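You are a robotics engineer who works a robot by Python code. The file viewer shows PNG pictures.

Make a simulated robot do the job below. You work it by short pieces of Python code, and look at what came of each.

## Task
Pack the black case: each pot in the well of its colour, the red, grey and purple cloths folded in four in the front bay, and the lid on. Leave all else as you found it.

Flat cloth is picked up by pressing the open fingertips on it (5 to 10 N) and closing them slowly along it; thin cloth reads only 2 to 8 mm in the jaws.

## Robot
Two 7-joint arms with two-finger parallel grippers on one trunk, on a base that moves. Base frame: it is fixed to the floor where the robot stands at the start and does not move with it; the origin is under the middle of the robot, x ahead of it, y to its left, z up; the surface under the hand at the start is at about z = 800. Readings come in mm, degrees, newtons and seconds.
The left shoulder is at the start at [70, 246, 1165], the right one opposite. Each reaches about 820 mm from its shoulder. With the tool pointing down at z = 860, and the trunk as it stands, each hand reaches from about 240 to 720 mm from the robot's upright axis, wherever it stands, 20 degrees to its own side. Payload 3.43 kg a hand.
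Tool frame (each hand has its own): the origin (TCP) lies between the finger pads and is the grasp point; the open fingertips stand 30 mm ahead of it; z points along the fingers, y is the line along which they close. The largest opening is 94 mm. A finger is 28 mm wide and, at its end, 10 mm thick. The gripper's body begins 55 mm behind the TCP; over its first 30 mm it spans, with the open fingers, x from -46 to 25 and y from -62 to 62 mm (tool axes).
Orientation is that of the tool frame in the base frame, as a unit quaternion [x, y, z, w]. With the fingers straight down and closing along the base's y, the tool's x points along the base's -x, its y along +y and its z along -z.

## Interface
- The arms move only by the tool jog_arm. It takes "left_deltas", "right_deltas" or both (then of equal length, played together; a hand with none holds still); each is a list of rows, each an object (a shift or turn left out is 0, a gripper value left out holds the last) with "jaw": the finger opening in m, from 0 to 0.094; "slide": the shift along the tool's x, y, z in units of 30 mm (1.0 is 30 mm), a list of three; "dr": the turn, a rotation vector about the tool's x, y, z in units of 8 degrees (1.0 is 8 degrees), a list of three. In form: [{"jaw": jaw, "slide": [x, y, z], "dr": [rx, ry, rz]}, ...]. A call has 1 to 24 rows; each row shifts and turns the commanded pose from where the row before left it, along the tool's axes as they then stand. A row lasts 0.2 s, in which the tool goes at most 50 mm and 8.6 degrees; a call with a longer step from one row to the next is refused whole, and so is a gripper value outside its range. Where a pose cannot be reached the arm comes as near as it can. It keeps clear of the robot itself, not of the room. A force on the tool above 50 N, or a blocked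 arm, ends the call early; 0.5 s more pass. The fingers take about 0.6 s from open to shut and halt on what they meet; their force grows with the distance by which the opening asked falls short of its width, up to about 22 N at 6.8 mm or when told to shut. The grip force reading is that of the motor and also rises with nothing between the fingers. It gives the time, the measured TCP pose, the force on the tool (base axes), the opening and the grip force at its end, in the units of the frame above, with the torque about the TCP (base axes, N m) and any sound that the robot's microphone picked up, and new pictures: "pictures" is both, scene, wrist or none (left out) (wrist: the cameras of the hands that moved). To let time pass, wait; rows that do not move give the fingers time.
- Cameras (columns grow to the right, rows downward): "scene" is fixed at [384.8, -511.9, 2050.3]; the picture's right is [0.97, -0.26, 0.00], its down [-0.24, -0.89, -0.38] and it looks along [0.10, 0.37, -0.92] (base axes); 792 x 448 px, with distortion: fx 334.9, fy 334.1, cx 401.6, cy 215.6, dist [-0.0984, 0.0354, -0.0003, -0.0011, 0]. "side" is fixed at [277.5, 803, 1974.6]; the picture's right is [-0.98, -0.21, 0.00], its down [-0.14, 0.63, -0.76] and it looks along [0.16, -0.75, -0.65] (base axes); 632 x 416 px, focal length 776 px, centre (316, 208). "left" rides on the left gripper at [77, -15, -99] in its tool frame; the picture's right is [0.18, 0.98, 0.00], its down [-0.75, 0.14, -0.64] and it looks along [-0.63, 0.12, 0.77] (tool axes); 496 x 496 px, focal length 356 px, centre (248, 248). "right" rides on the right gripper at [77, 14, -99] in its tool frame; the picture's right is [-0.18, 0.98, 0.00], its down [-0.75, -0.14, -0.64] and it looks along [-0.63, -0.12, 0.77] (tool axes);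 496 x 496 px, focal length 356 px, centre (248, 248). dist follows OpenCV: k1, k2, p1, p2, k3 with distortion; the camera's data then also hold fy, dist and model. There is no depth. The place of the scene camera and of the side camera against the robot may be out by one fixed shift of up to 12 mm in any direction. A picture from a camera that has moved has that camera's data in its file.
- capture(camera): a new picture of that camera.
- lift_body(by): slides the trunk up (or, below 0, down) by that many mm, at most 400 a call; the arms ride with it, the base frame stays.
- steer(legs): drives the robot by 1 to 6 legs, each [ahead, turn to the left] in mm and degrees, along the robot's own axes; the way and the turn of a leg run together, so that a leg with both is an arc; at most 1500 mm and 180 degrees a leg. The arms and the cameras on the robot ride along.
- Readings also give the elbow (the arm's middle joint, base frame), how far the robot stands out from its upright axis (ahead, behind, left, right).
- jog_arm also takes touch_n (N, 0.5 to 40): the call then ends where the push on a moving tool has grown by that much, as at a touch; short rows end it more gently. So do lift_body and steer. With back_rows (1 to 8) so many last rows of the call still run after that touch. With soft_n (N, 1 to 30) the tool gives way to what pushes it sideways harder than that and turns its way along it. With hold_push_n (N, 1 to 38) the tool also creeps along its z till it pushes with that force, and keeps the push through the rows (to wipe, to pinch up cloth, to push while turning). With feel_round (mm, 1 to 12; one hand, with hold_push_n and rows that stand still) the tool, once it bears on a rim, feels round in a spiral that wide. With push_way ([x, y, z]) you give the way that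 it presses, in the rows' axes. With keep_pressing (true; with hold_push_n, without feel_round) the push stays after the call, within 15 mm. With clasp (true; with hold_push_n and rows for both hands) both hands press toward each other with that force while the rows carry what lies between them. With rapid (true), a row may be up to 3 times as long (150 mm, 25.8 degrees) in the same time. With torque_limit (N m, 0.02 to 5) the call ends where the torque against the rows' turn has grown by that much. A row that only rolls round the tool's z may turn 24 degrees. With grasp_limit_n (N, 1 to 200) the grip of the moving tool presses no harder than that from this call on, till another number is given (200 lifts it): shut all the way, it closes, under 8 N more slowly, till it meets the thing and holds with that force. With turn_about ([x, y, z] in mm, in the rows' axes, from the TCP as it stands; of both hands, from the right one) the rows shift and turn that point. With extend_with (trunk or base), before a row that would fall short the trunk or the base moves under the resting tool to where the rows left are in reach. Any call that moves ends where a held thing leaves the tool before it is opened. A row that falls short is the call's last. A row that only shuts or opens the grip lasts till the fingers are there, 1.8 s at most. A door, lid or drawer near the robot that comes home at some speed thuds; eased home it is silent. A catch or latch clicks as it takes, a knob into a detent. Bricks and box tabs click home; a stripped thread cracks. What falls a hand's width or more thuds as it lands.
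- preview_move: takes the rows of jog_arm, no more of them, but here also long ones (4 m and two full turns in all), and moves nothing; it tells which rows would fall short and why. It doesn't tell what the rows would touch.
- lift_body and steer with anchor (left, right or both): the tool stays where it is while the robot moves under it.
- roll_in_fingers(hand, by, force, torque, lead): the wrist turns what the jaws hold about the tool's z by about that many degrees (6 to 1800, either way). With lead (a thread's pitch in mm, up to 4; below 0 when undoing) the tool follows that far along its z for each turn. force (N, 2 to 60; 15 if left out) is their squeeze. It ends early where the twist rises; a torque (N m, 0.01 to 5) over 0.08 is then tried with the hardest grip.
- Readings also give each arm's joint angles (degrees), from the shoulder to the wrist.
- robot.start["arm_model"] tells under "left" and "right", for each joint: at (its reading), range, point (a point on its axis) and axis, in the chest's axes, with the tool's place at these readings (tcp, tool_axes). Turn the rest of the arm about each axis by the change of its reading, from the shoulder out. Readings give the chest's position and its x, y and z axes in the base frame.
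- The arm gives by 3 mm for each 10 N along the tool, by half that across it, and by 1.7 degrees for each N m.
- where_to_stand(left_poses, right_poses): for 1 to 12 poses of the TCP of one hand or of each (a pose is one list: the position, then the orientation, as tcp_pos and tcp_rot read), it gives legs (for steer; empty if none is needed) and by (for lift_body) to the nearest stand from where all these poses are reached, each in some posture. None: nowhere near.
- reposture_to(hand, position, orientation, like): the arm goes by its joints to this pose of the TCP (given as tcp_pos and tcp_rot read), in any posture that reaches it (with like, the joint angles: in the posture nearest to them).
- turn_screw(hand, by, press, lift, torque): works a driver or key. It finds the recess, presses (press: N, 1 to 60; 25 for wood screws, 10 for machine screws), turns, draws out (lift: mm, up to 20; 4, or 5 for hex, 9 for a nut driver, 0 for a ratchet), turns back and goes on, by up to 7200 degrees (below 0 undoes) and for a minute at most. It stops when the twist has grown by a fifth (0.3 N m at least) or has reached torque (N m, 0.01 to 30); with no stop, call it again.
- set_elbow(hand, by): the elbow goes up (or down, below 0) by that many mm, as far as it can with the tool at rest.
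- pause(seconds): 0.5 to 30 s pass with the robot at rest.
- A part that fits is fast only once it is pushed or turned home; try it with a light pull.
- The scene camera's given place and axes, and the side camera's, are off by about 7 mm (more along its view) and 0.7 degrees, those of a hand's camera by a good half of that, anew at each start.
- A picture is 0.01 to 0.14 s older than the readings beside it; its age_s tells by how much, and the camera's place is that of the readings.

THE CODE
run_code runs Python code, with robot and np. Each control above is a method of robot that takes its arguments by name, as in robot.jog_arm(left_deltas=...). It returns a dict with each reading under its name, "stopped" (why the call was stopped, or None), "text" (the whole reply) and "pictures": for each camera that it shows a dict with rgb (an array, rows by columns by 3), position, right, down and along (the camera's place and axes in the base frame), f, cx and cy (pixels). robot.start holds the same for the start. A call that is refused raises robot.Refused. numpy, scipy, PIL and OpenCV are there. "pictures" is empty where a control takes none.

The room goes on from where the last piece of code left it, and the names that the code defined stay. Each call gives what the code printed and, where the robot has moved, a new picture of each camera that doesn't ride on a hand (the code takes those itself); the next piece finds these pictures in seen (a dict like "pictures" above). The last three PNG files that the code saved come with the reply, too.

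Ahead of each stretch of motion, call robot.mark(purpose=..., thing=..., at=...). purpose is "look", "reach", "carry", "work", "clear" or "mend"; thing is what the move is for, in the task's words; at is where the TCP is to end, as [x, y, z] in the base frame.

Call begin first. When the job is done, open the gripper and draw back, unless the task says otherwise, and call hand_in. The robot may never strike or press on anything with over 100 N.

Request:
begin()

```text
The code runs in /workdir/runs/start0.
time_s: 0.0
left_tcp_pos: [357.8, -26.9, 1415.7]
left_tcp_rot: [0.001, 1.0, 0.0, 0.002]
left_wrist_force: [0.0, 0.0, 0.0]
left_wrist_torque: [0.0, 0.0, 0.0]
left_finger_gap: 94.1
left_finger_force: 0.2
left_joint angles: [164.8, -7.2, 52.1, 49.1, 57.6, -155.1, 114.4]
left_elbow: [162.0, 187.0, 1435.0]
right_tcp_pos: [329.4, -486.4, 999.6]
right_tcp_rot: [-0.003, 1.0, -0.002, -0.002]
right_wrist_force: [0.0, 0.0, 0.0]
right_wrist_torque: [0.0, 0.0, 0.0]
right_finger_gap: 94.1
right_finger_force: 0.1
right_joint angles: [138.7, -12.3, -56.9, 122.5, -145.1, 63.2, 79.6]
right_elbow: [272.0, -209.0, 1371.0]
trunk travel left (down, up): [-745.0, 95.0]
robot x, y, heading: [0.6, 1.5, 0.2]
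stands out: [420.0, 270.0, 310.0, 550.0]
chest position: [0.1, -0.2, 1165.1]
chest axes: [[1.0, 0.0, -0.0001], [0.0, 1.0, 0.0001], [0.0001, -0.0001, 1.0]]
at 0 s; pictures: scene, side
```

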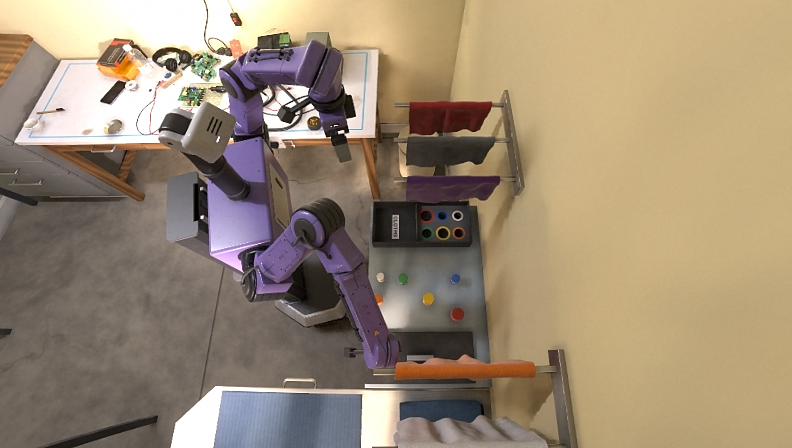

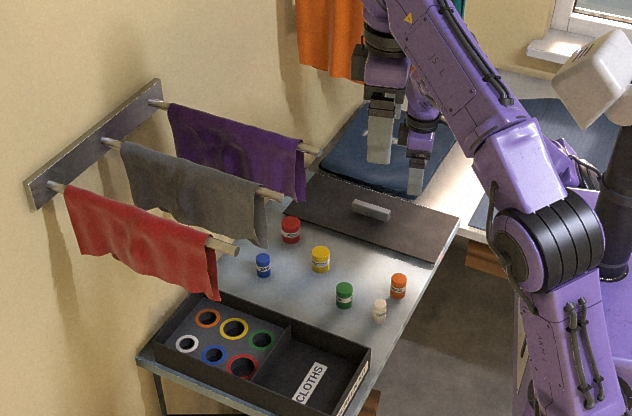

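```python
from PIL import Image
import cv2, json
print(robot.start.keys())
for k,v in robot.start['pictures'].items():
    print(k,{a:b for a,b in v.items() if a!='rgb'})
print(robot.start['arm_model'])
print(robot.start['text'])
def save(im,name,box=None,s=1):
    im=Image.fromarray(np.asarray(im))
    if box: im=im.crop(box)
    if s!=1: im=im.resize((int(im.width*s),int(im.height*s)),Image.BICUBIC)
    im.save(name)
P=robot.start['pictures']
save(P['scene']['rgb'],'a.png',(340,70,580,448),4)
save(P['side']['rgb'],'b.png',(0,50,480,416),3)
```

```text
dict_keys(['stopped', 'text', 'time_s', 'left_tcp_pos', 'left_tcp_rot', 'left_wrist_force', 'left_wrist_torque', 'left_finger_gap', 'left_finger_force', 'left_joint angles', 'left_elbow', 'right_tcp_pos', 'right_tcp_rot', 'right_wrist_force', 'right_wrist_torque', 'right_finger_gap', 'right_finger_force', 'right_joint angles', 'right_elbow', 'trunk travel left (down, up)', 'robot x, y, heading', 'stands out', 'chest position', 'chest axes', 'pictures', 'arm_model'])
scene {'position': array([ 384.8, -511.9, 2050.3]), 'right': array([ 0.9659, -0.259 ,  0.    ]), 'down': array([-0.2392, -0.8918, -0.3842]), 'along': array([ 0.0995,  0.3711, -0.9233]), 'f': 334.9, 'cx': 401.6, 'cy': 215.6, 'fy': 334.1, 'dist': array([-0.0984,  0.0354, -0.0003, -0.0011,  0.    ]), 'model': 'radial', 'age_s': 0.104}
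right {'position': array([ 252.5, -471.9, 1099. ]), 'right': array([ 0.1777,  0.9841, -0.0045]), 'down': array([ 0.7565, -0.1337,  0.6401]), 'along': array([ 0.6294, -0.1172, -0.7682]), 'f': 355.6, 'cx': 248.0, 'cy': 248.0, 'age_s': 0.107}
left {'position': array([ 280. ,  -41.1, 1515.5]), 'right': array([-0.1823,  0.9833, -0.0014]), 'down': array([0.7519, 0.1403, 0.6442]), 'along': array([ 0.6337,  0.1163, -0.7648]), 'f': 355.6, 'cx': 248.0, 'cy': 248.0, 'age_s': 0.119}
side {'position': array([ 277.5,  803. , 1974.6]), 'right': array([-0.9769, -0.2137,  0.    ]), 'down': array([-0.1382,  0.6317, -0.7628]), 'along': array([ 0.163 , -0.7452, -0.6467]), 'f': 776.3, 'cx': 316.0, 'cy': 208.0, 'age_s': 0.12}
{'left': {'at': [164.83, -7.24, 52.08, 49.15, 57.64, -155.08, 114.42], 'range': [[-66.0, 170.0], [-23.0, 147.0], [-147.0, 147.0], [2.0, 144.0], [-164.0, 164.0], [-164.0, 164.0], [-172.0, 172.0]], 'point': [[69.9, 177.2, 0.1], [69.9, 246.4, 0.0], [92.4, 235.5, 83.2], [161.9, 186.8, 269.7], [220.8, 127.0, 342.4], [356.9, -26.4, 440.7], [357.1, -26.4, 385.7]], 'axis': [[0.0, -1.0, 0.0001], [-0.9652, 0.0, 0.2617], [-0.2596, 0.1259, -0.9575], [0.7817, 0.6096, -0.1317], [-0.5987, 0.6743, -0.4322], [-0.7895, 0.3595, 0.4974], [-0.0032, 0.0006, 1.0]], 'slides': [False, False, False, False, False, False, False], 'tcp': [357.6, -26.5, 250.7], 'tool_axes': [[-1.0, 0.0015, -0.0032], [0.0014, 1.0, -0.0006], [0.0032, -0.0006, -1.0]]}, 'right': {'at': [138.67, -12.32, -56.89, 122.54, -145.13, 63.21, 79.6], 'range': [[-66.0, 170.0], [-23.0, 147.0], [-147.0, 147.0], [2.0, 144.0], [-164.0, 164.0], [-164.0, 164.0], [-172.0, 172.0]], 'point': [[69.9, -176.9, 0.1], [69.9, -246.1, 0.1], [125.9, -227.6, 63.8], [272.3, -208.6, 205.8], [307.4, -302.4, 157.9], [329.8, -485.4, 24.7], [329.6, -485.6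, -30.3]], 'axis': [[0.0, -1.0, 0.0001], [0.7509, -0.0001, -0.6604], [0.6451, 0.2135, 0.7336], [0.552, 0.5336, -0.6408], [0.0983, -0.8047, -0.5854], [0.8513, -0.1522, -0.5022], [-0.003, -0.0037, -1.0]], 'slides': [False, False, False, False, False, False, False], 'tcp': [329.2, -486.1, -165.3], 'tool_axes': [[-1.0, -0.0071, 0.003], [-0.0071, 1.0, -0.0037], [-0.003, -0.0037, -1.0]]}}
time_s: 0.0
left_tcp_pos: [357.8, -26.9, 1415.7]
left_tcp_rot: [0.001, 1.0, 0.0, 0.002]
left_wrist_force: [0.0, 0.0, 0.0]
left_wrist_torque: [0.0, 0.0, 0.0]
left_finger_gap: 94.1
left_finger_force: 0.2
left_joint angles: [164.8, -7.2, 52.1, 49.1, 57.6, -155.1, 114.4]
left_elbow: [162.0, 187.0, 1435.0]
right_tcp_pos: [329.4, -486.4, 999.6]
right_tcp_rot: [-0.003, 1.0, -0.002, -0.002]
right_wrist_force: [0.0, 0.0, 0.0]
right_wrist_torque: [0.0, 0.0, 0.0]
right_finger_gap: 94.1
right_finger_force: 0.1
right_joint angles: [138.7, -12.3, -56.9, 122.5, -145.1, 63.2, 79.6]
right_elbow: [272.0, -209.0, 1371.0]
trunk travel left (down, up): [-745.0, 95.0]
robot x, y, heading: [0.6, 1.5, 0.2]
stands out: [420.0, 270.0, 310.0, 550.0]
chest position: [0.1, -0.2, 1165.1]
chest axes: [[1.0, 0.0, -0.0001], [0.0, 1.0, 0.0001], [0.0001, -0.0001, 1.0]]
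at 0 s; pictures: a.png, b.png
```

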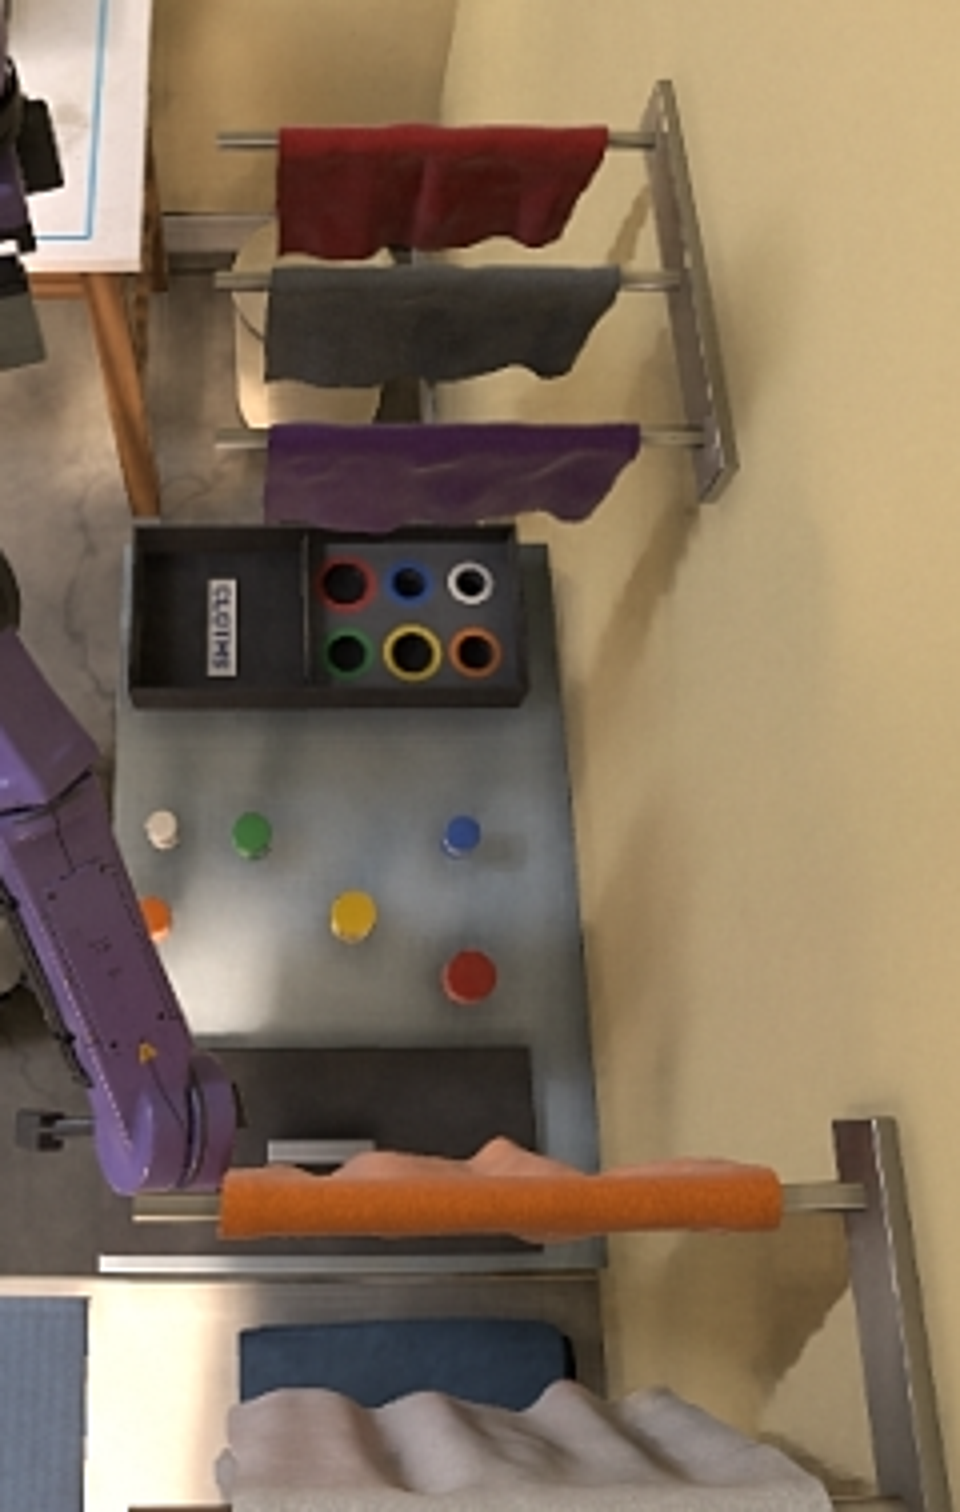

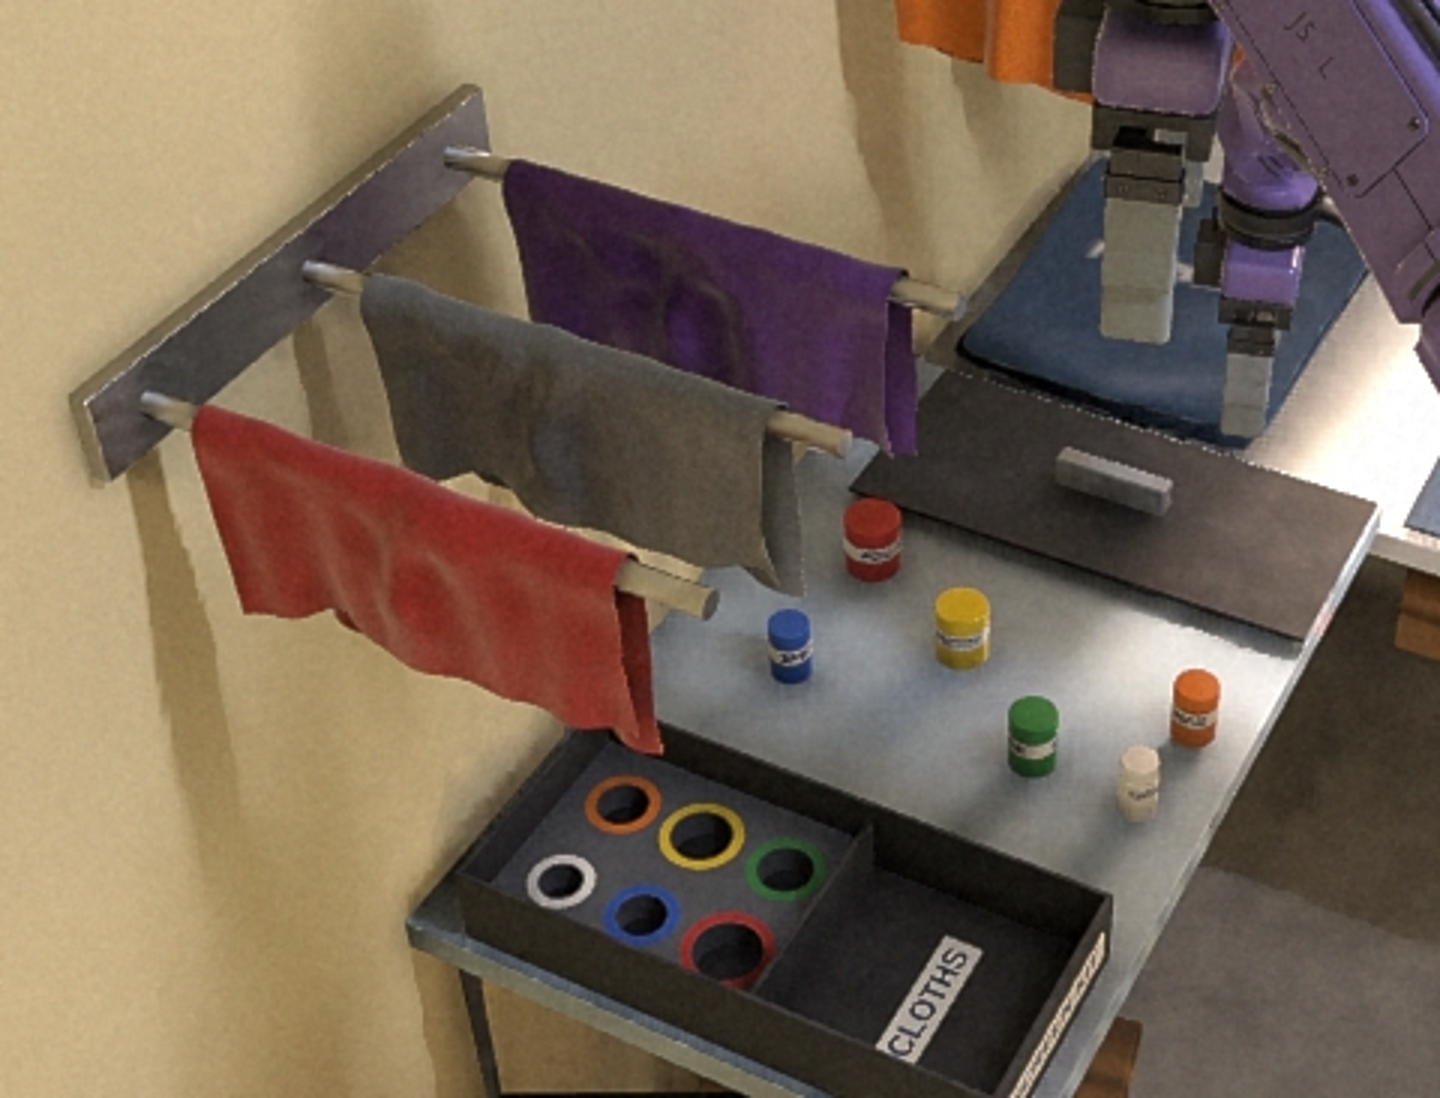

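```python
save(P['left']['rgb'],'a.png',None,2)
save(P['right']['rgb'],'b.png',None,2)
```

```text
at 0 s; pictures: a.png, b.png
```

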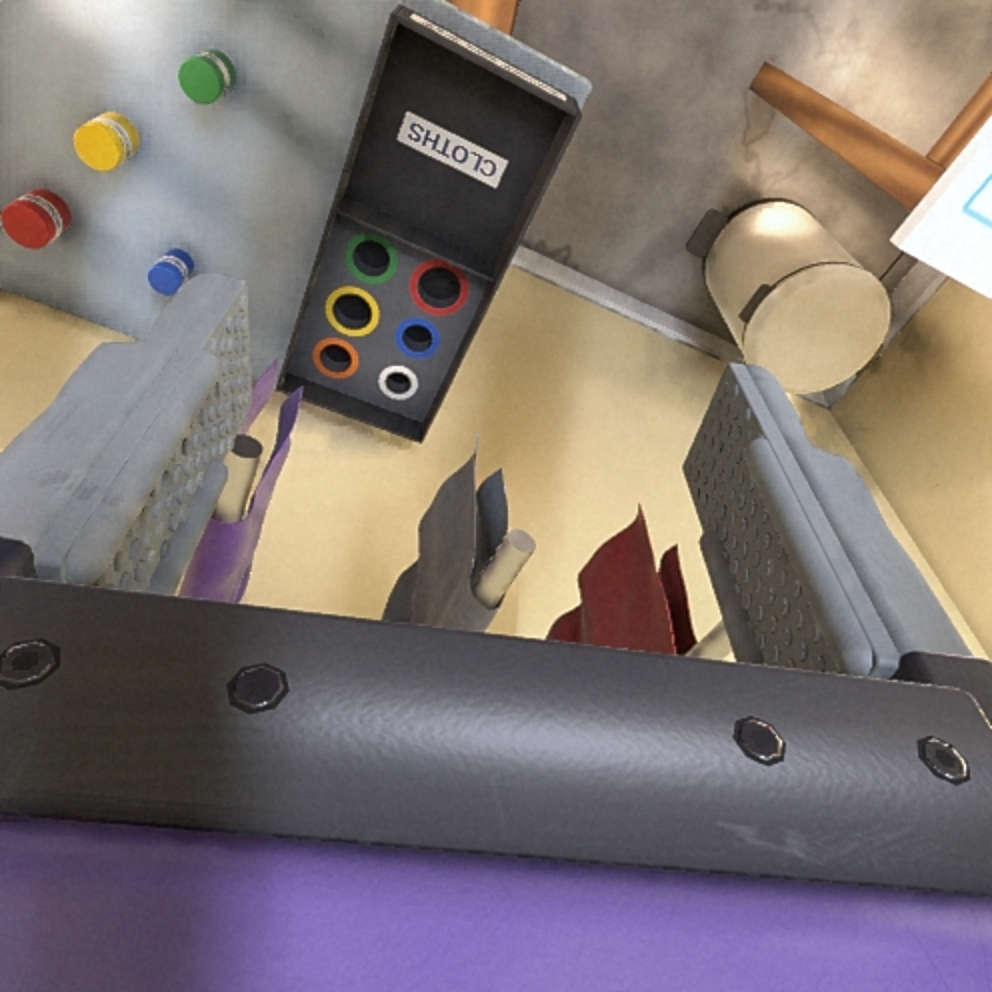

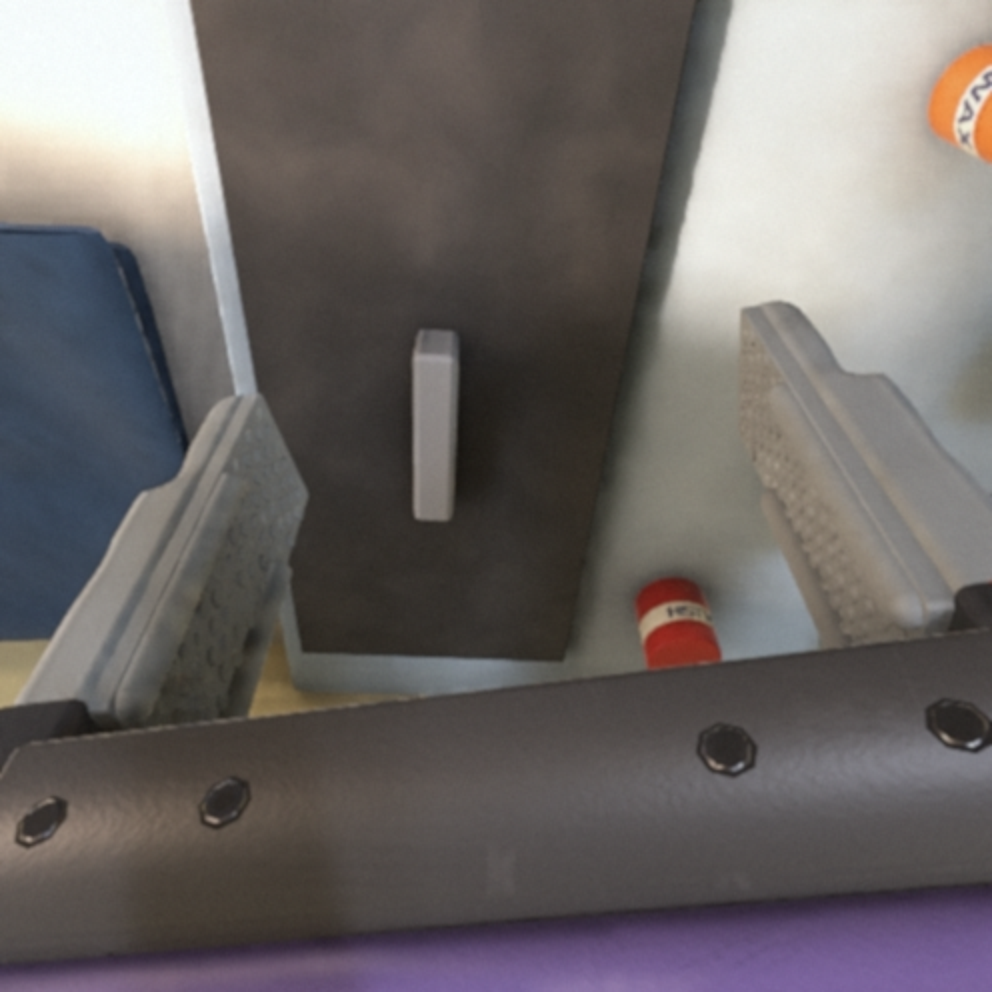

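```python
from scipy.spatial.transform import Rotation as Rot
from scipy.optimize import least_squares
np.set_printoptions(precision=1,suppress=True,linewidth=160)
def camR(c): 
    M=np.array([c['right'],c['down'],c['along']],float)
    u,s,vt=np.linalg.svd(M); return u@vt
def proj(c,X):
    X=np.atleast_2d(np.array(X,float))
    p=(X-c['position'])@camR(c).T
    x=p[:,0]/p[:,2]; y=p[:,1]/p[:,2]
    if 'dist' in c:
        k1,k2,p1,p2,k3=c['dist']; r2=x*x+y*y; d=1+k1*r2+k2*r2*r2+k3*r2**3
        x,y=x*d+2*p1*x*y+p2*(r2+2*x*x), y*d+p1*(r2+2*y*y)+2*p2*x*y
    return np.c_[c['f']*x+c['cx'],c.get('fy',c['f'])*y+c['cy']]
def ray(c,uv):
    K=np.array([[c['f'],0,c['cx']],[0,c.get('fy',c['f']),c['cy']],[0,0,1]])
    d=np.array(c.get('dist',np.zeros(5)),float)
    n=cv2.undistortPointsIter(np.array([[uv]],float),K,d,None,None,(cv2.TERM_CRITERIA_COUNT|cv2.TERM_CRITERIA_EPS,50,1e-9))[0,0]
    v=camR(c).T@np.array([n[0],n[1],1]); return v/np.linalg.norm(v)
def onz(c,uv,z):
    v=ray(c,uv); return c['position']+v*(z-c['position'][2])/v[2]
def tri(obs):
    A=np.zeros((3,3));b=np.zeros(3)
    for c,uv in obs:
        v=ray(c,uv);M=np.eye(3)-np.outer(v,v);A+=M;b+=M@c['position']
    X=np.linalg.solve(A,b)
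    return X,[np.round(proj(c,X)[0]-uv,1) for c,uv in obs]
sc=lambda u,v:(340+u/4,70+v/4)
sd=lambda u,v:(u/3,50+v/3)
h2=lambda u,v:(u/2,v/2)
F={
'w_red':dict(scene=sc(346,584),side=sd(729,949),left=h2(439,286)),
'w_blue':dict(scene=sc(409,583),side=sd(642,915),left=h2(418,338)),
'w_white':dict(scene=sc(470,582),side=sd(561,881),left=h2(398,382)),
'w_green':dict(scene=sc(348,653),side=sd(786,868),left=h2(371,258)),
'w_yellow':dict(scene=sc(412,652),side=sd(702,835),left=h2(352,310)),
'w_orange':dict(scene=sc(475,652),side=sd(623,804),left=h2(336,357)),
'p_green':dict(scene=sc(252,831),side=sd(1033,713),left=h2(202,80)),
'p_yellow':dict(scene=sc(353,914),side=sd(962,606),left=h2(99,146)),
'p_red':dict(scene=sc(469,975),side=sd(872,516),left=h2(30,222)),
'p_blue':dict(scene=sc(462,831),side=sd(789,623),left=h2(165,276)),
'p_white':dict(scene=sc(161,827),side=sd(1139,760)),
'p_orange':dict(scene=sc(153,917),side=sd(1197,686)),
'r_red':dict(scene=sc(218,141),side=sd(711,603)),
'r_grey':dict(scene=sc(216,281),side=sd(845,443),left=h2(521,541)),
'r_purple':dict(scene=sc(217,438),side=sd(959,306),left=h2(247,446)),
'rw_red':dict(scene=sc(656,139),side=sd(148,403)),
'rw_grey':dict(scene=sc(680,279),side=sd(309,270)),
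'rw_purple':dict(scene=sc(705,437),side=sd(450,155)),
'case_fr':dict(scene=sc(131,688),side=sd(1112,897),left=h2(390,14)),
'case_fl':dict(scene=sc(134,526),left=h2(581,113)),
'case_bl':dict(scene=sc(518,525),side=sd(456,873),left=h2(423,442)),
'case_br':dict(scene=sc(529,688),left=h2(277,390)),
'lid_bl':dict(scene=sc(530,1047),side=sd(850,488),right=h2(563,660)),
'lid_br':dict(scene=sc(543,1250),right=h2(302,652)),
'h_b':dict(scene=sc(374,1150),side=sd(1062,455),right=h2(433,520)),
'h_f':dict(scene=sc(270,1150),side=sd(1168,487),right=h2(436,356)),
't_bl':dict(scene=sc(548,545),side=sd(408,920)),
't_br':dict(scene=sc(606,1267),right=h2(294,690)),
}
for k,o in F.items():
    X,e=tri([(P[c],np.array(uv)) for c,uv in o.items()]);print(k,X,*e)
```

```text
w_red [601.6 -47.1 823.3] [-2.4  0.9] [-0.2  2.5] [-2.3  5.5]
w_blue [663.3 -61.9 822. ] [-2.3  0.8] [-0.7  2.4] [-2.2  4.5]
w_white [722.5 -77.4 821.5] [-2.3  1.1] [-0.8  2.3] [-1.8  4.3]
w_green [ 584.  -117.2  823.1] [-2.2  0.8] [0.1 2.2] [-1.9  5.3]
w_yellow [ 644.6 -132.8  821.8] [-2.1  1. ] [0.  2.3] [-1.7  5.1]
w_orange [ 704.4 -148.2  820. ] [-2.2  1. ] [-0.5  2.4] [-1.9  4.5]
p_green [ 449.7 -264.7  843.7] [-1.8  0.3] [1.6 2.4] [-2.2  7. ]
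p_yellow [ 518.9 -360.3  838.6] [-1.4  0.4] [1.4 2.5] [-2.1  5.5]
p_red [ 603.  -439.   836.9] [-1.4  0.4] [1.5 3.3] [-2.8  5.7]
p_blue [ 634.1 -315.9  839.3] [-1.9  0.9] [0.9 2.8] [-1.8  5.8]
p_white [ 377.6 -240.8  846.7] [ 0.1 -0. ] [0.2 0. ]
p_orange [ 350.6 -317.6  845.1] [-0.2  0.1] [-0.3 -0. ]
r_red [ 531.6  125.5 1297.3] [-1.1  0.5] [-2.6 -0.8]
r_grey [ 499.2    9.7 1291.4] [-1.5  1.6] [0.2 2.6] [-0.9  8.4]
r_purple [ 469.7 -107.7 1290. ] [-1.5  1.7] [0.9 2.3] [ 0.  10.1]
rw_red [ 834.2   47.  1296.2] [-2.3  1.6] [-4.9 -2.7]
rw_grey [ 804.7  -69.9 1295.3] [-2.1  1.3] [-3.9 -2.1]
rw_purple [ 774.9 -187.6 1293.6] [-1.8  1. ] [-3.  -1.5]
case_fr [ 373.1 -110.1  861.2] [-2.1  0.7] [1.1 1.1] [-1.1  8.1]
case_fl [414.9  59.6 836.1] [-1.7  1.5] [1.  5.8]
case_bl [776.8 -42.5 854.7] [-2.8  1. ] [-2.   2.8] [-3.   4.3]
case_br [ 744.  -202.8  833.2] [-0.9  1.2] [1.3 2.4]
lid_bl [ 643.3 -506.1  806.8] [-1.4 -1.3] [-1.   1.1] [-5.7  2.8]
lid_br [ 605.9 -672.2  801.3] [ 0.1 -1.1] [-2.6 -0.4]
h_b [ 485.  -553.   830.1] [-0.5 -1.1] [-0.1  1. ] [-5.   2.3]
h_f [ 398.1 -530.3  830.3] [-0.8 -0.8] [0.7 1.8] [-5.4  6.9]
t_bl [823.3 -50.5 798.8] [-1.5  0.7] [-3.4 -1.1]
t_br [ 656.1 -700.2  793. ] [ 0.2 -1.5] [-3.5 -0.5]
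at 0 s; pictures: none, as the robot has not moved
```

```python
S=robot.start
def pose(r,h): return np.array(r[h+'_tcp_pos'],float),Rot.from_quat(r[h+'_tcp_rot']).as_matrix()
for h in ['left','right']:
    p,R=pose(S,h); c=P[h]
    print(h,R.T@(c['position']-p), np.round(camR(c)@R,4).tolist())
    for sx in (14,-14):
        for sy in(-47,47):
            X=p+R@np.array([sx,sy,30]); print(sx,sy,proj(c,X)*2, 'side',(proj(P['side'],X)-[0,50])*3,'scene',proj(P['scene'],X))
r=robot.preview_move(right_deltas=[{'slide':[-2,5,0]}]); print(r)
print([m for m in dir(robot) if not m.startswith('_')])
save(P['scene']['rgb'],'a.png',(140,20,420,400),3.5)
save(P['side']['rgb'],'b.png',(280,0,632,416),3)
```

```text
left [  77.4  -14.4 -100.1] [[0.1842, 0.9829, 0.0007], [-0.7541, 0.1418, -0.6412], [-0.6303, 0.1176, 0.7674]]
14 -47 [[267.5 285.3]] side [[1221.2  220.3]] scene [[335.6 161.6]]
14 47 [[731.7 365.7]] side [[1192.4  343.8]] scene [[328.8 129.8]]
-14 -47 [[269.9 407.3]] side [[1159.3  212.5]] scene [[347.4 158.9]]
-14 47 [[684.2 470.9]] side [[1126.2  335. ]] scene [[340.  127.3]]
right [ 77.2  14.6 -99.1] [[-0.1836, 0.983, -0.0002], [-0.7531, -0.1408, -0.6426], [-0.6317, -0.1179, 0.7662]]
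14 -47 [[257.9 365.9]] side [[1298.2  356.7]] scene [[381.1 365.9]]
14 47 [[724.9 285.6]] side [[1285.   439.5]] scene [[373.6 334.7]]
-14 -47 [[305.9 471.5]] side [[1258.8  351.9]] scene [[390.1 363.3]]
-14 47 [[722.3 408.1]] side [[1243.8  434.2]] scene [[382.4 332.2]]
{'stopped': None, 'text': 'every row is in reach', 'every row is in reach': '', 'pictures': {}}
['Refused', 'start']
at 0 s; pictures: scene, side, a.png, b.png
```

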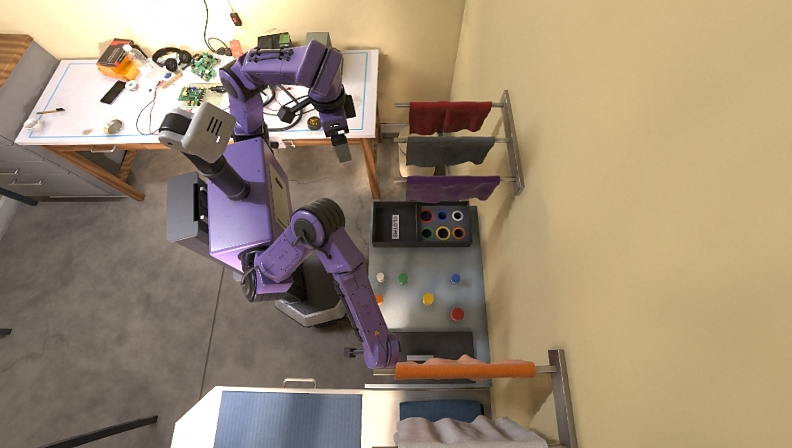

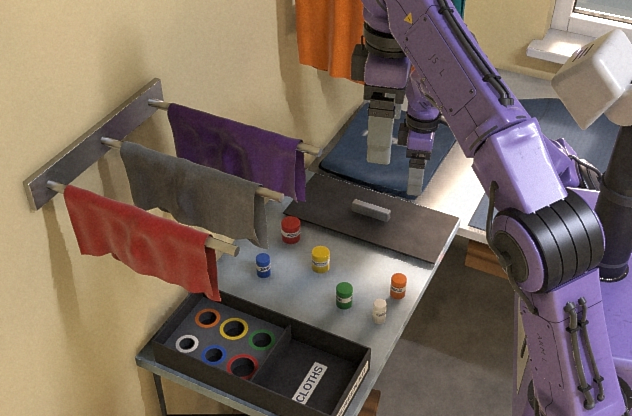

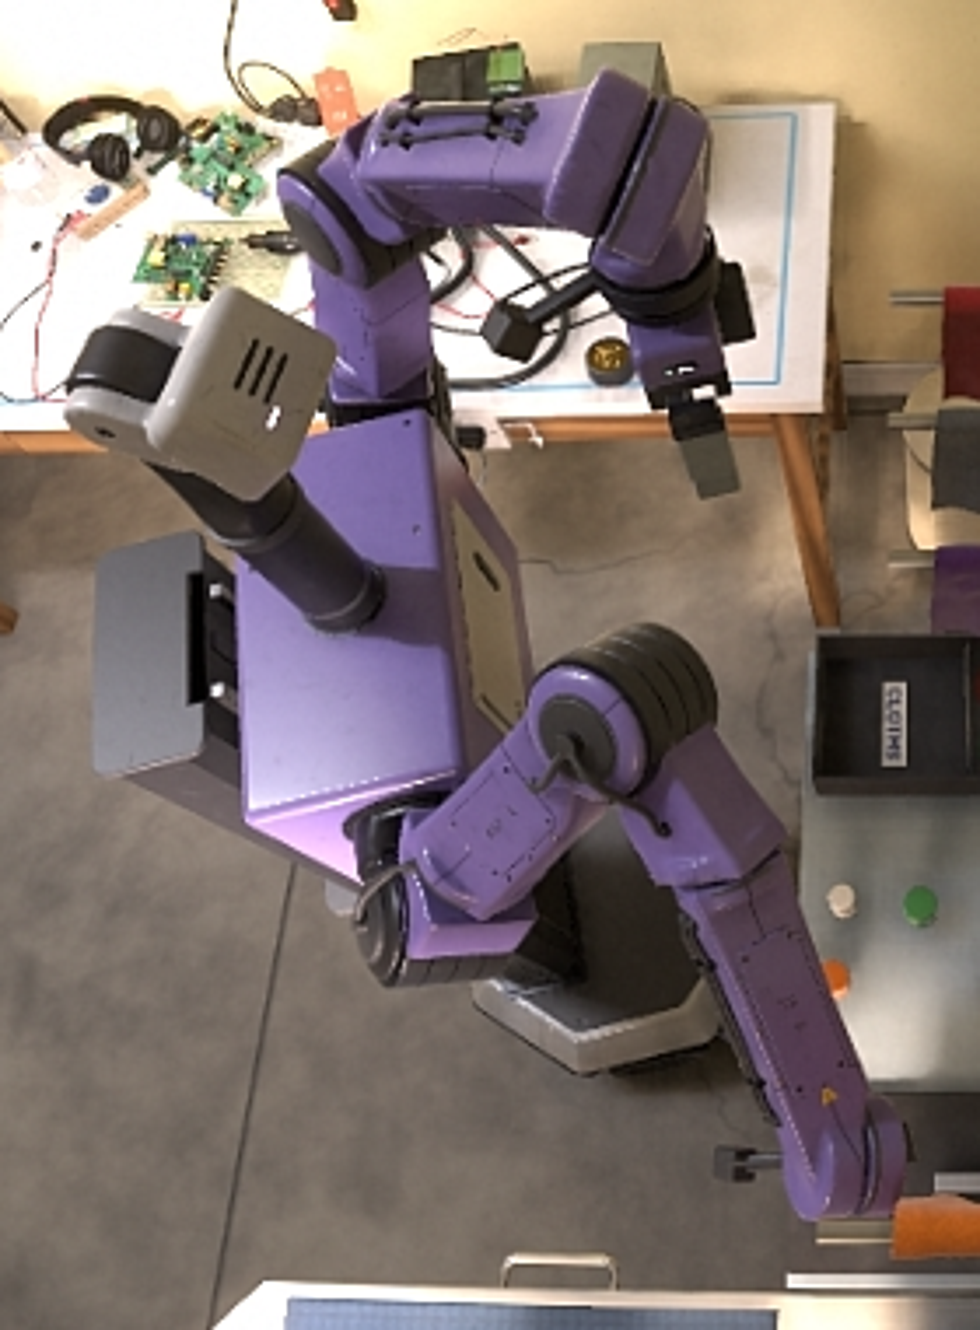

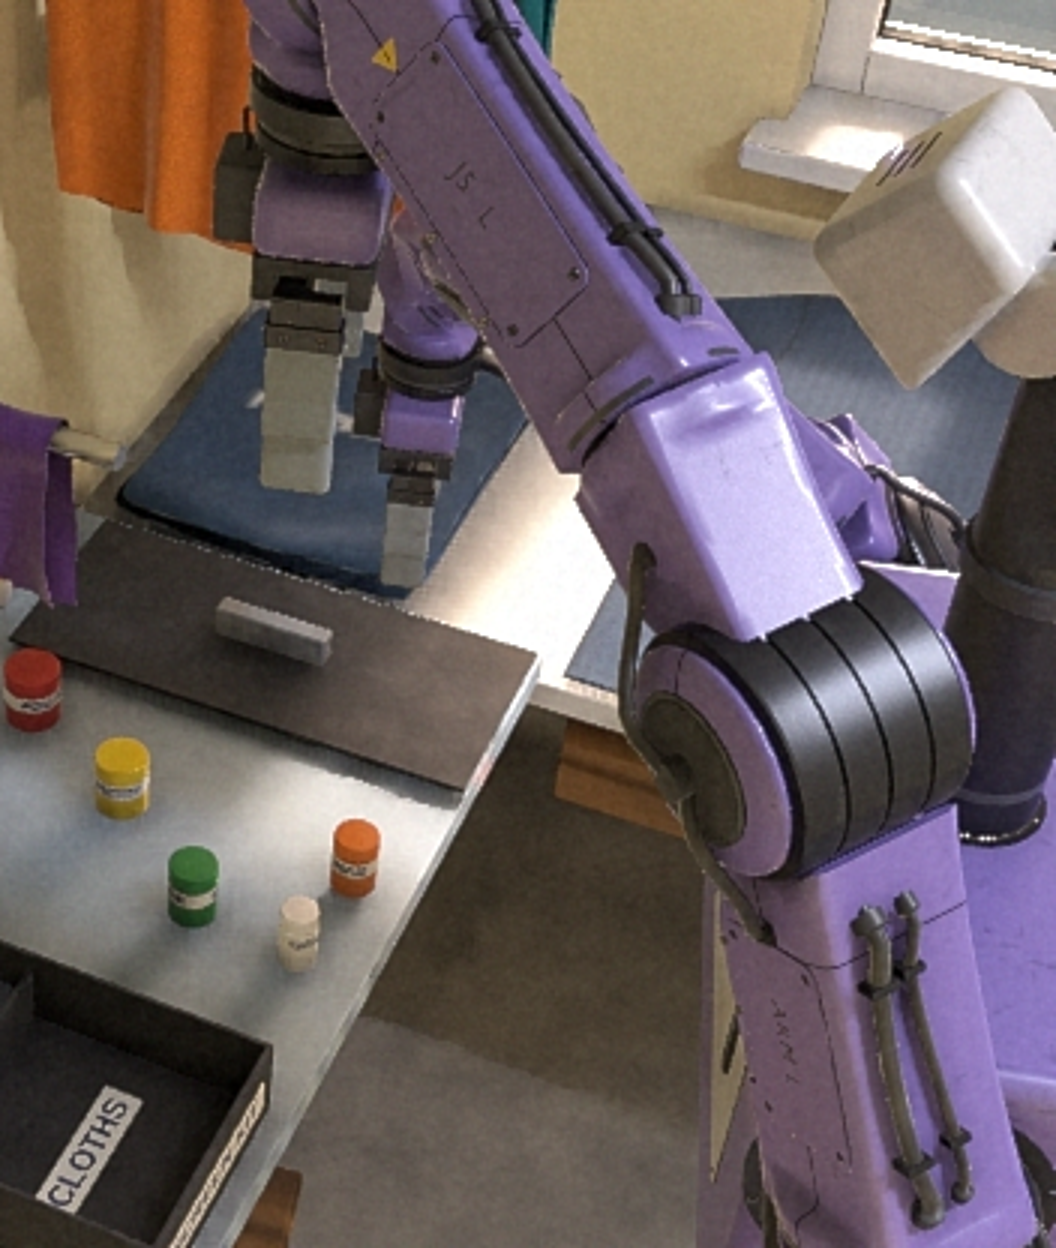

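```python
CORR={k:np.zeros(6) for k in ['scene','side','left','right']}
def fix(c,name,corr=None):
    d=CORR[name] if corr is None else corr
    M=camR(c); c2=dict(c)
    c2['position']=c['position']+M.T@d[:3]
    M2=Rot.from_rotvec(np.radians(d[3:])).as_matrix()@M
    c2['right'],c2['down'],c2['along']=M2
    return c2
OBS=[] # (point, camname, camdict, uv, sigma)
for k,o in F.items():
    if k in('case_br','case_fl'): continue
    for c,uv in o.items():
        s=0.5 if k[:2] in('w_','p_') else 1.0
        if k.startswith('rw_'): s=2
        OBS.append((k,c,{a:b for a,b in P[c].items() if a!='rgb'},np.array(uv)-0.0,s))
pl,Rl=pose(S,'left');pr,Rr=pose(S,'right')
# finger corners: (cam, camdict, toolpose, signx, signy, outer, uv)
FOBS=[('left',P['left'],(pl,Rl),1,-1,0,h2(246,281)),('left',P['left'],(pl,Rl),-1,-1,0,h2(251,403)),('left',P['left'],(pl,Rl),1,1,0,h2(731,364)),('left',P['left'],(pl,Rl),-1,1,0,h2(684,467)),
('right',P['right'],(pr,Rr),1,-1,0,h2(258,394)),('right',P['right'],(pr,Rr),-1,-1,0,h2(307,495)),('right',P['right'],(pr,Rr),1,1,0,h2(742,310)),('right',P['right'],(pr,Rr),-1,1,0,h2(742,432)),
('side',P['side'],(pl,Rl),-1,1,1,(280+262/3,488/3)),('side',P['side'],(pl,Rl),1,1,1,(280+330/3,493/3)),('side',P['side'],(pr,Rr),-1,1,1,(280+382/3,583/3)),('side',P['side'],(pr,Rr),1,1,1,(280+424/3,587/3)),
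('scene',P['scene'],(pl,Rl),1,-1,1,(140+700/3.5,20+498/3.5)),('scene',P['scene'],(pl,Rl),-1,-1,1,(140+739/3.5,20+490/3.5))]
PTS={}
FG=np.array([14,49,30,55.])
def bundle(verbose=True):
    global FG
    names=sorted({o[0] for o in OBS if sum(1 for q in OBS if q[0]==o[0])>1})
    cams=list(CORR)
    for n in names:
        if n not in PTS: PTS[n]=tri([(fix(o[2],o[1]),o[3]) for o in OBS if o[0]==n])[0]
    x0=np.r_[np.concatenate([CORR[c] for c in cams]),FG,np.concatenate([PTS[n] for n in names])]
    groups={}
    for o in OBS:
        if o[0] in names: groups.setdefault((o[1],tuple(o[2]['position']),tuple(o[2]['along'])),[]).append(o)
    def res(x):
        C={c:x[6*i:6*i+6] for i,c in enumerate(cams)};fg=x[24:28];X=dict(zip(names,x[28:].reshape(-1,3)))
        r=[]
        for g in groups.values():
            c=fix(g[0][2],g[0][1],C[g[0][1]])
            r.append(((proj(c,[X[o[0]] for o in g])-np.array([o[3] for o in g]))/np.array([o[4] for o in g])[:,None]).ravel())
        for cn,c,(p,R),sx,sy,out,uv in FOBS:
            Y=p+R@np.array([sx*fg[0],sy*(fg[3] if out else fg[1]),fg[2]])
            r.append((proj(fix(c,cn,C[cn]),Y)[0]-uv)/1.5)
        for c in cams:
            r.append(C[c]/(np.array([8,8,10,.6,.6,.6]) if c in('scene','side') else np.array([2.5,2.5,3,.35,.35,.35])))
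        r.append((fg-[14,48,30,55])/[1,1.5,1.5,2])
        return np.concatenate(r)
    s=least_squares(res,x0,loss='soft_l1',f_scale=2)
    for i,c in enumerate(cams): CORR[c]=s.x[6*i:6*i+6]
    FG=s.x[24:28]
    PTS.update(dict(zip(names,s.x[28:].reshape(-1,3))))
    if verbose:
        print('cost',s.cost,len(s.fun),FG)
        for c in cams: print(c,np.round(CORR[c],2).tolist())
    return s
s=bundle()
TH=np.radians(-14.3)
def setT(th):
    global TH,U,V,Z,RT
    TH=th;U=np.array([np.cos(th),np.sin(th),0]);V=np.array([-np.sin(th),np.cos(th),0]);Z=np.array([0,0,1.]);RT=np.c_[U,V,Z]
setT(TH)
def T(X): return np.asarray(X)@RT
def B(X): return np.asarray(X,float)@RT.T
for n,X in PTS.items():
    print(n,X,T(X),*[np.round(proj(fix(o[2],o[1]),X)[0]-o[3],1) for o in OBS if o[0]==n])
print(s.fun[-56:-28]*1.5)
```

```text
cost 17.210326349551096 194 [13.9 48.9 29.3 55.7]
scene [-2.49, -0.37, 20.59, 0.15, 0.69, 0.14]
side [1.33, 0.36, -3.21, 0.21, -0.4, -0.34]
left [2.8, 0.83, -0.39, 0.12, 0.27, 0.15]
right [-1.32, -4.22, -0.45, -0.21, 0.18, -0.1]
case_bl [760.9 -39.6 863.3] [747.1 149.5 863.3] [-0.7 -0.5] [-0.3  0.2] [-0.7 -0. ]
case_fr [ 364.8 -109.5  857.3] [380.6 -16.  857.3] [-0.1  1.1] [-0.1 -0.3] [0.5 0.1]
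h_b [ 470.8 -546.4  834.6] [ 591.2 -413.2  834.6] [-0.1 -0. ] [-0.6 -1. ] [ 0.1 -0.4]
h_f [ 385.2 -524.6  832.2] [ 502.8 -413.2  832.2] [-0.5  0.3] [-0.1  0.2] [0.  0.1]
lid_bl [ 626.  -500.   809.1] [ 730.1 -329.8  809.1] [-0.8 -0.2] [-0.3  0.3] [-0.3  0.2]
lid_br [ 586.3 -662.2  811. ] [ 731.6 -496.8  811. ] [-0.1  0.4] [0.2 0. ]
p_blue [ 621.  -309.9  847.4] [ 678.3 -146.9  847.4] [-0.1  0.3] [0.3 0.1] [0.  0.4]
p_green [ 440.3 -260.7  846.8] [ 491.  -143.8  846.8] [-0.1  0.1] [0.2 0.1] [-0.   0.2]
p_orange [ 337.1 -311.8  843.1] [ 403.7 -218.8  843.1] [-0.1  0. ] [-0.1 -0. ]
p_red [ 590.  -429.4  847.1] [ 677.8 -270.3  847.1] [ 0.1 -0.4] [0.3 0.7] [-0.5  0.3]
p_white [ 365.1 -235.8  844.3] [ 412.  -138.3  844.3] [ 0.6 -0.2] [0.3 0. ]
p_yellow [ 508.4 -353.8  845.5] [ 580.1 -217.2  845.5] [ 0.3 -0.2] [-0.2 -0.2] [ 0.1 -0.3]
r_grey [ 490.     9.8 1292.2] [ 472.4  130.6 1292.2] [ 0.1 -0.4] [0.2 0.3] [-0.2  0.1]
r_purple [ 460.6 -106.  1291.2] [ 472.5   11.1 1291.2] [-0.3  0.2] [0.  0.2] [-0.1  0.2]
r_red [ 520.8  124.  1291.8] [ 474.1  248.8 1291.8] [ 0.3 -0.1] [0.1 0. ]
rw_grey [ 788.   -68.3 1292.2] [ 780.4  128.5 1292.2] [-0.5  0.3] [-0.3 -0.2]
rw_purple [ 757.7 -184.2 1291.7] [ 779.7    8.6 1291.7] [-0.6  0.4] [-0.4 -0.2]
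rw_red [ 817.9   47.5 1292.2] [ 780.9  248.1 1292.2] [-0.4  0.3] [-0.2 -0.1]
t_bl [804.7 -46.3 799.2] [791.2 153.9 799.2] [-0.2  0.1] [-0.1 -0. ]
t_br [ 635.9 -688.8  801.9] [ 786.3 -510.4  801.9] [ 0.  -0.2] [-0.1 -0. ]
w_blue [651.2 -59.3 827.6] [645.7 103.3 827.6] [-0.  -0.2] [-0.2 -0.1] [-0.  -0.3]
w_green [ 573.3 -114.5  827.1] [583.8  30.6 827.1] [-0.   0.1] [-0.1 -0.1] [ 0.1 -0.1]
w_orange [ 690.9 -144.5  827.3] [705.2  30.6 827.3] [0. 0.] [-0.1 -0.1] [ 0.1 -0.1]
w_red [590.5 -45.  827.2] [583.4 102.3 827.2] [-0.2  0. ] [0.1 0.1] [-0.2  0.2]
w_white [709.2 -74.8 827.8] [705.7 102.7 827.8] [0.1 0. ] [-0.1 -0.2] [ 0.2 -0.2]
w_yellow [ 632.8 -129.9  827. ] [645.3  30.4 827. ] [0.1 0.3] [ 0.1 -0.1] [0.2 0. ]
[ 0.4 -0.7  0.4 -0.6 -0.   0.1 -0.2  1.   0.1 -0.3 -0.4  0.3  1.   0.4 -1.1 -0.8  0.1 -0.6 -0.6  0.6  0.4 -0.7  0.1 -0.4 -0.2  0.1  0.7 -0.4]
at 0 s; pictures: none, as the robot has not moved
```

```python
setT(np.radians(-14.4))
CS=fix(P['scene'],'scene');CD=fix(P['side'],'side');CL=fix(P['left'],'left');CRt=fix(P['right'],'right')
def t3(*obs):
    X,e=tri([(c,np.array(uv)) for c,uv in obs]); return T(X),e
def onv(c,uv,v):
    d=T(ray(c,uv));p=T(c['position']);return p+d*(v-p[1])/d[1]
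def onu(c,uv,u):
    d=T(ray(c,uv));p=T(c['position']);return p+d*(u-p[0])/d[0]
for n,a,b in [('red',279,607),('grey',271,618),('purple',270,639)]:
    y={'red':137,'grey':277,'purple':434}[n]
    print(n,T(onz(CS,sc(a,y),1297)),T(onz(CS,sc(b,y),1297)))
print('red -v corner',t3((CS,sc(280,250)),(CD,sd(661,751)),(CL,h2(639,504))))
print('red +v corner',t3((CD,sd(622,722)),(CL,h2(677,545))))
print('grey -v corner',t3((CS,sc(265,379)),(CD,sd(803,596)),(CL,h2(478,438))))
print('grey +v corner',t3((CD,sd(778,590)),(CL,h2(499,469))))
print('purple -v corner',t3((CS,sc(265,521)),(CD,sd(916,454)),(CL,h2(277,359))))
print('purple +v corner',t3((CD,sd(890,455)),(CL,h2(302,386))))
print('red wall +v',onv(CD,sd(245,612),258),'red wall -v',onv(CS,sc(548,245),240))
print('grey wall +v',onv(CD,sd(405,465),139),'grey wall -v',onv(CS,sc(570,372),121))
print('purple wall +v',onv(CD,sd(531,321),19),'purple wall -v',onv(CS,sc(585,518),1))
print('orange rail wall',onu(CS,sc(862,1196),780))
o=onu(CS,sc(862,1196),780)
print('orange tip',T(onz(CS,sc(134,1208),o[2])),'cloth',T(onz(CS,sc(222,1205),o[2])),T(onz(CS,sc(780,1195),o[2])))
print('orange bottom',onv(CD,sd(898,38),o[1]+15),onv(CD,sd(1085,100),o[1]+15))
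for n,uv in [('fr',(131,688)),('fl',(134,526)),('bl',(518,525)),('br',(529,688)),('div',(306,535)),('div',(306,683))]: print(n,T(onz(CS,sc(*uv),860)))
for n,uv in [('fr',(1112,897)),('bl',(456,873)),('div',(872,822)),('div',(757,990))]: print(n,T(onz(CD,sd(*uv),860)))
for n,uv in [('fr',(390,14)),('fl',(581,113)),('bl',(423,442)),('br',(277,390)),('div',(337,210)),('div',(495,280))]: print(n,T(onz(CL,h2(*uv),860)))
print('table',T(onz(CS,sc(124,546),800)),T(onz(CS,sc(100,1270),800)),T(onz(CD,sd(1380,508),800)),T(onz(CL,h2(589,82),800)))
print('lid',T(onz(CD,sd(1378,503),811)),T(onz(CD,sd(1303,638),811)))
s35=lambda u,v:(140+u/3.5,20+v/3.5)
for uv in [(578,1040),(720,1015),(472,975)]: print('base',onz(CS,s35(*uv),200),onz(CS,s35(*uv),120))
print('left desk',T(onz(CS,s35(822,412),750)),T(onz(CS,s35(0,430),750)),t3((CS,s35(822,412)),(CL,h2(892,240))))
print('right desk',T(onz(CS,s35(265,1282),780)))
save(P['side']['rgb'],'a.png',(40,80,340,320),4.5)
save(P['left']['rgb'],'b.png',(100,160,380,340),4.5)
```

```text
red [ 515.5  247.7 1297. ] [ 745.3  247.7 1297. ]
grey [ 508.4  129.6 1297. ] [ 738.4  128.9 1297. ]
purple [ 506.4   11.7 1297. ] [ 737.7   10.4 1297. ]
red -v corner (array([ 515.9,  241.3, 1171.1]), [array([-0.5,  0.8]), array([-0.5,  0.2]), array([0.7, 1.8])])
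red +v corner (array([ 516.8,  260.1, 1203.2]), [array([2.7, 2.7]), array([-1.8,  3.8])])
grey -v corner (array([ 504.9,  123.5, 1176.9]), [array([0.1, 0.1]), array([-0.4, -0.7]), array([ 0.9, -0.7])])
grey +v corner (array([ 510. ,  138.8, 1191.6]), [array([-0.6, -0.6]), array([ 0.4, -0.9])])
purple -v corner (array([ 502.2,    4.9, 1180.6]), [array([-0.5,  0.4]), array([-0.7, -0.4]), array([0.9, 0.4])])
purple +v corner (array([ 508. ,   20.6, 1188.4]), [array([0.2, 0.2]), array([-0.2,  0.3])])
red wall +v [ 743.7  258.  1179.1] red wall -v [ 724.8  240.  1182.4]
grey wall +v [ 733.1  139.  1187.6] grey wall -v [ 728.   121.  1189.7]
purple wall +v [ 733.2   19.  1201.1] purple wall -v [ 725.6    1.  1193.3]
orange rail wall [ 780.  -429.1 1359.6]
orange tip [ 438.7 -428.3 1359.6] cloth [ 479.5 -427.  1359.6] [ 740.7 -427.4 1359.6]
orange bottom [ 727.  -414.1 1157.5] [ 585.1 -414.1 1146. ]
fr [381.2 -12.1 860. ]
fl [379.4 152.1 860. ]
bl [750.2 150.1 860. ]
br [747.  -15.2 860. ]
div [545.  141.1 860. ]
div [541.9  -8.4 860. ]
fr [379.4 -12.6 860. ]
bl [748.7 148.2 860. ]
div [538.3  -1.1 860. ]
div [538.9 143.  860. ]
fr [380.4 -15.9 860. ]
fl [378.5 150.7 860. ]
bl [748.6 152.9 860. ]
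br [751.  -14.3 860. ]
div [540.3 -10.4 860. ]
div [539.8 146.6 860. ]
table [363.9 157.7 800. ] [ 362.2 -507.8  800. ] [ 361.  -497.3  800. ] [362.9 155.9 800. ]
lid [ 361.5 -489.5  811. ] [ 363.3 -326.1  811. ]
base [ -89.6 -204.3  200. ] [-110.3 -191.2  120. ]
base [ 129.9 -220.4  200. ] [ 118.8 -208.   120. ]
base [-237.9  -65.6  200. ] [-265.1  -46.5  120. ]
left desk [364.9 528.4 750. ] [-783.9  531.6  750. ] (array([363.1, 545.8, 729.3]), [array([ 0.1, -0.4]), array([-0.6, -0.7])])
right desk [-163.7 -516.   780. ]
at 0 s; pictures: a.png, b.png
```

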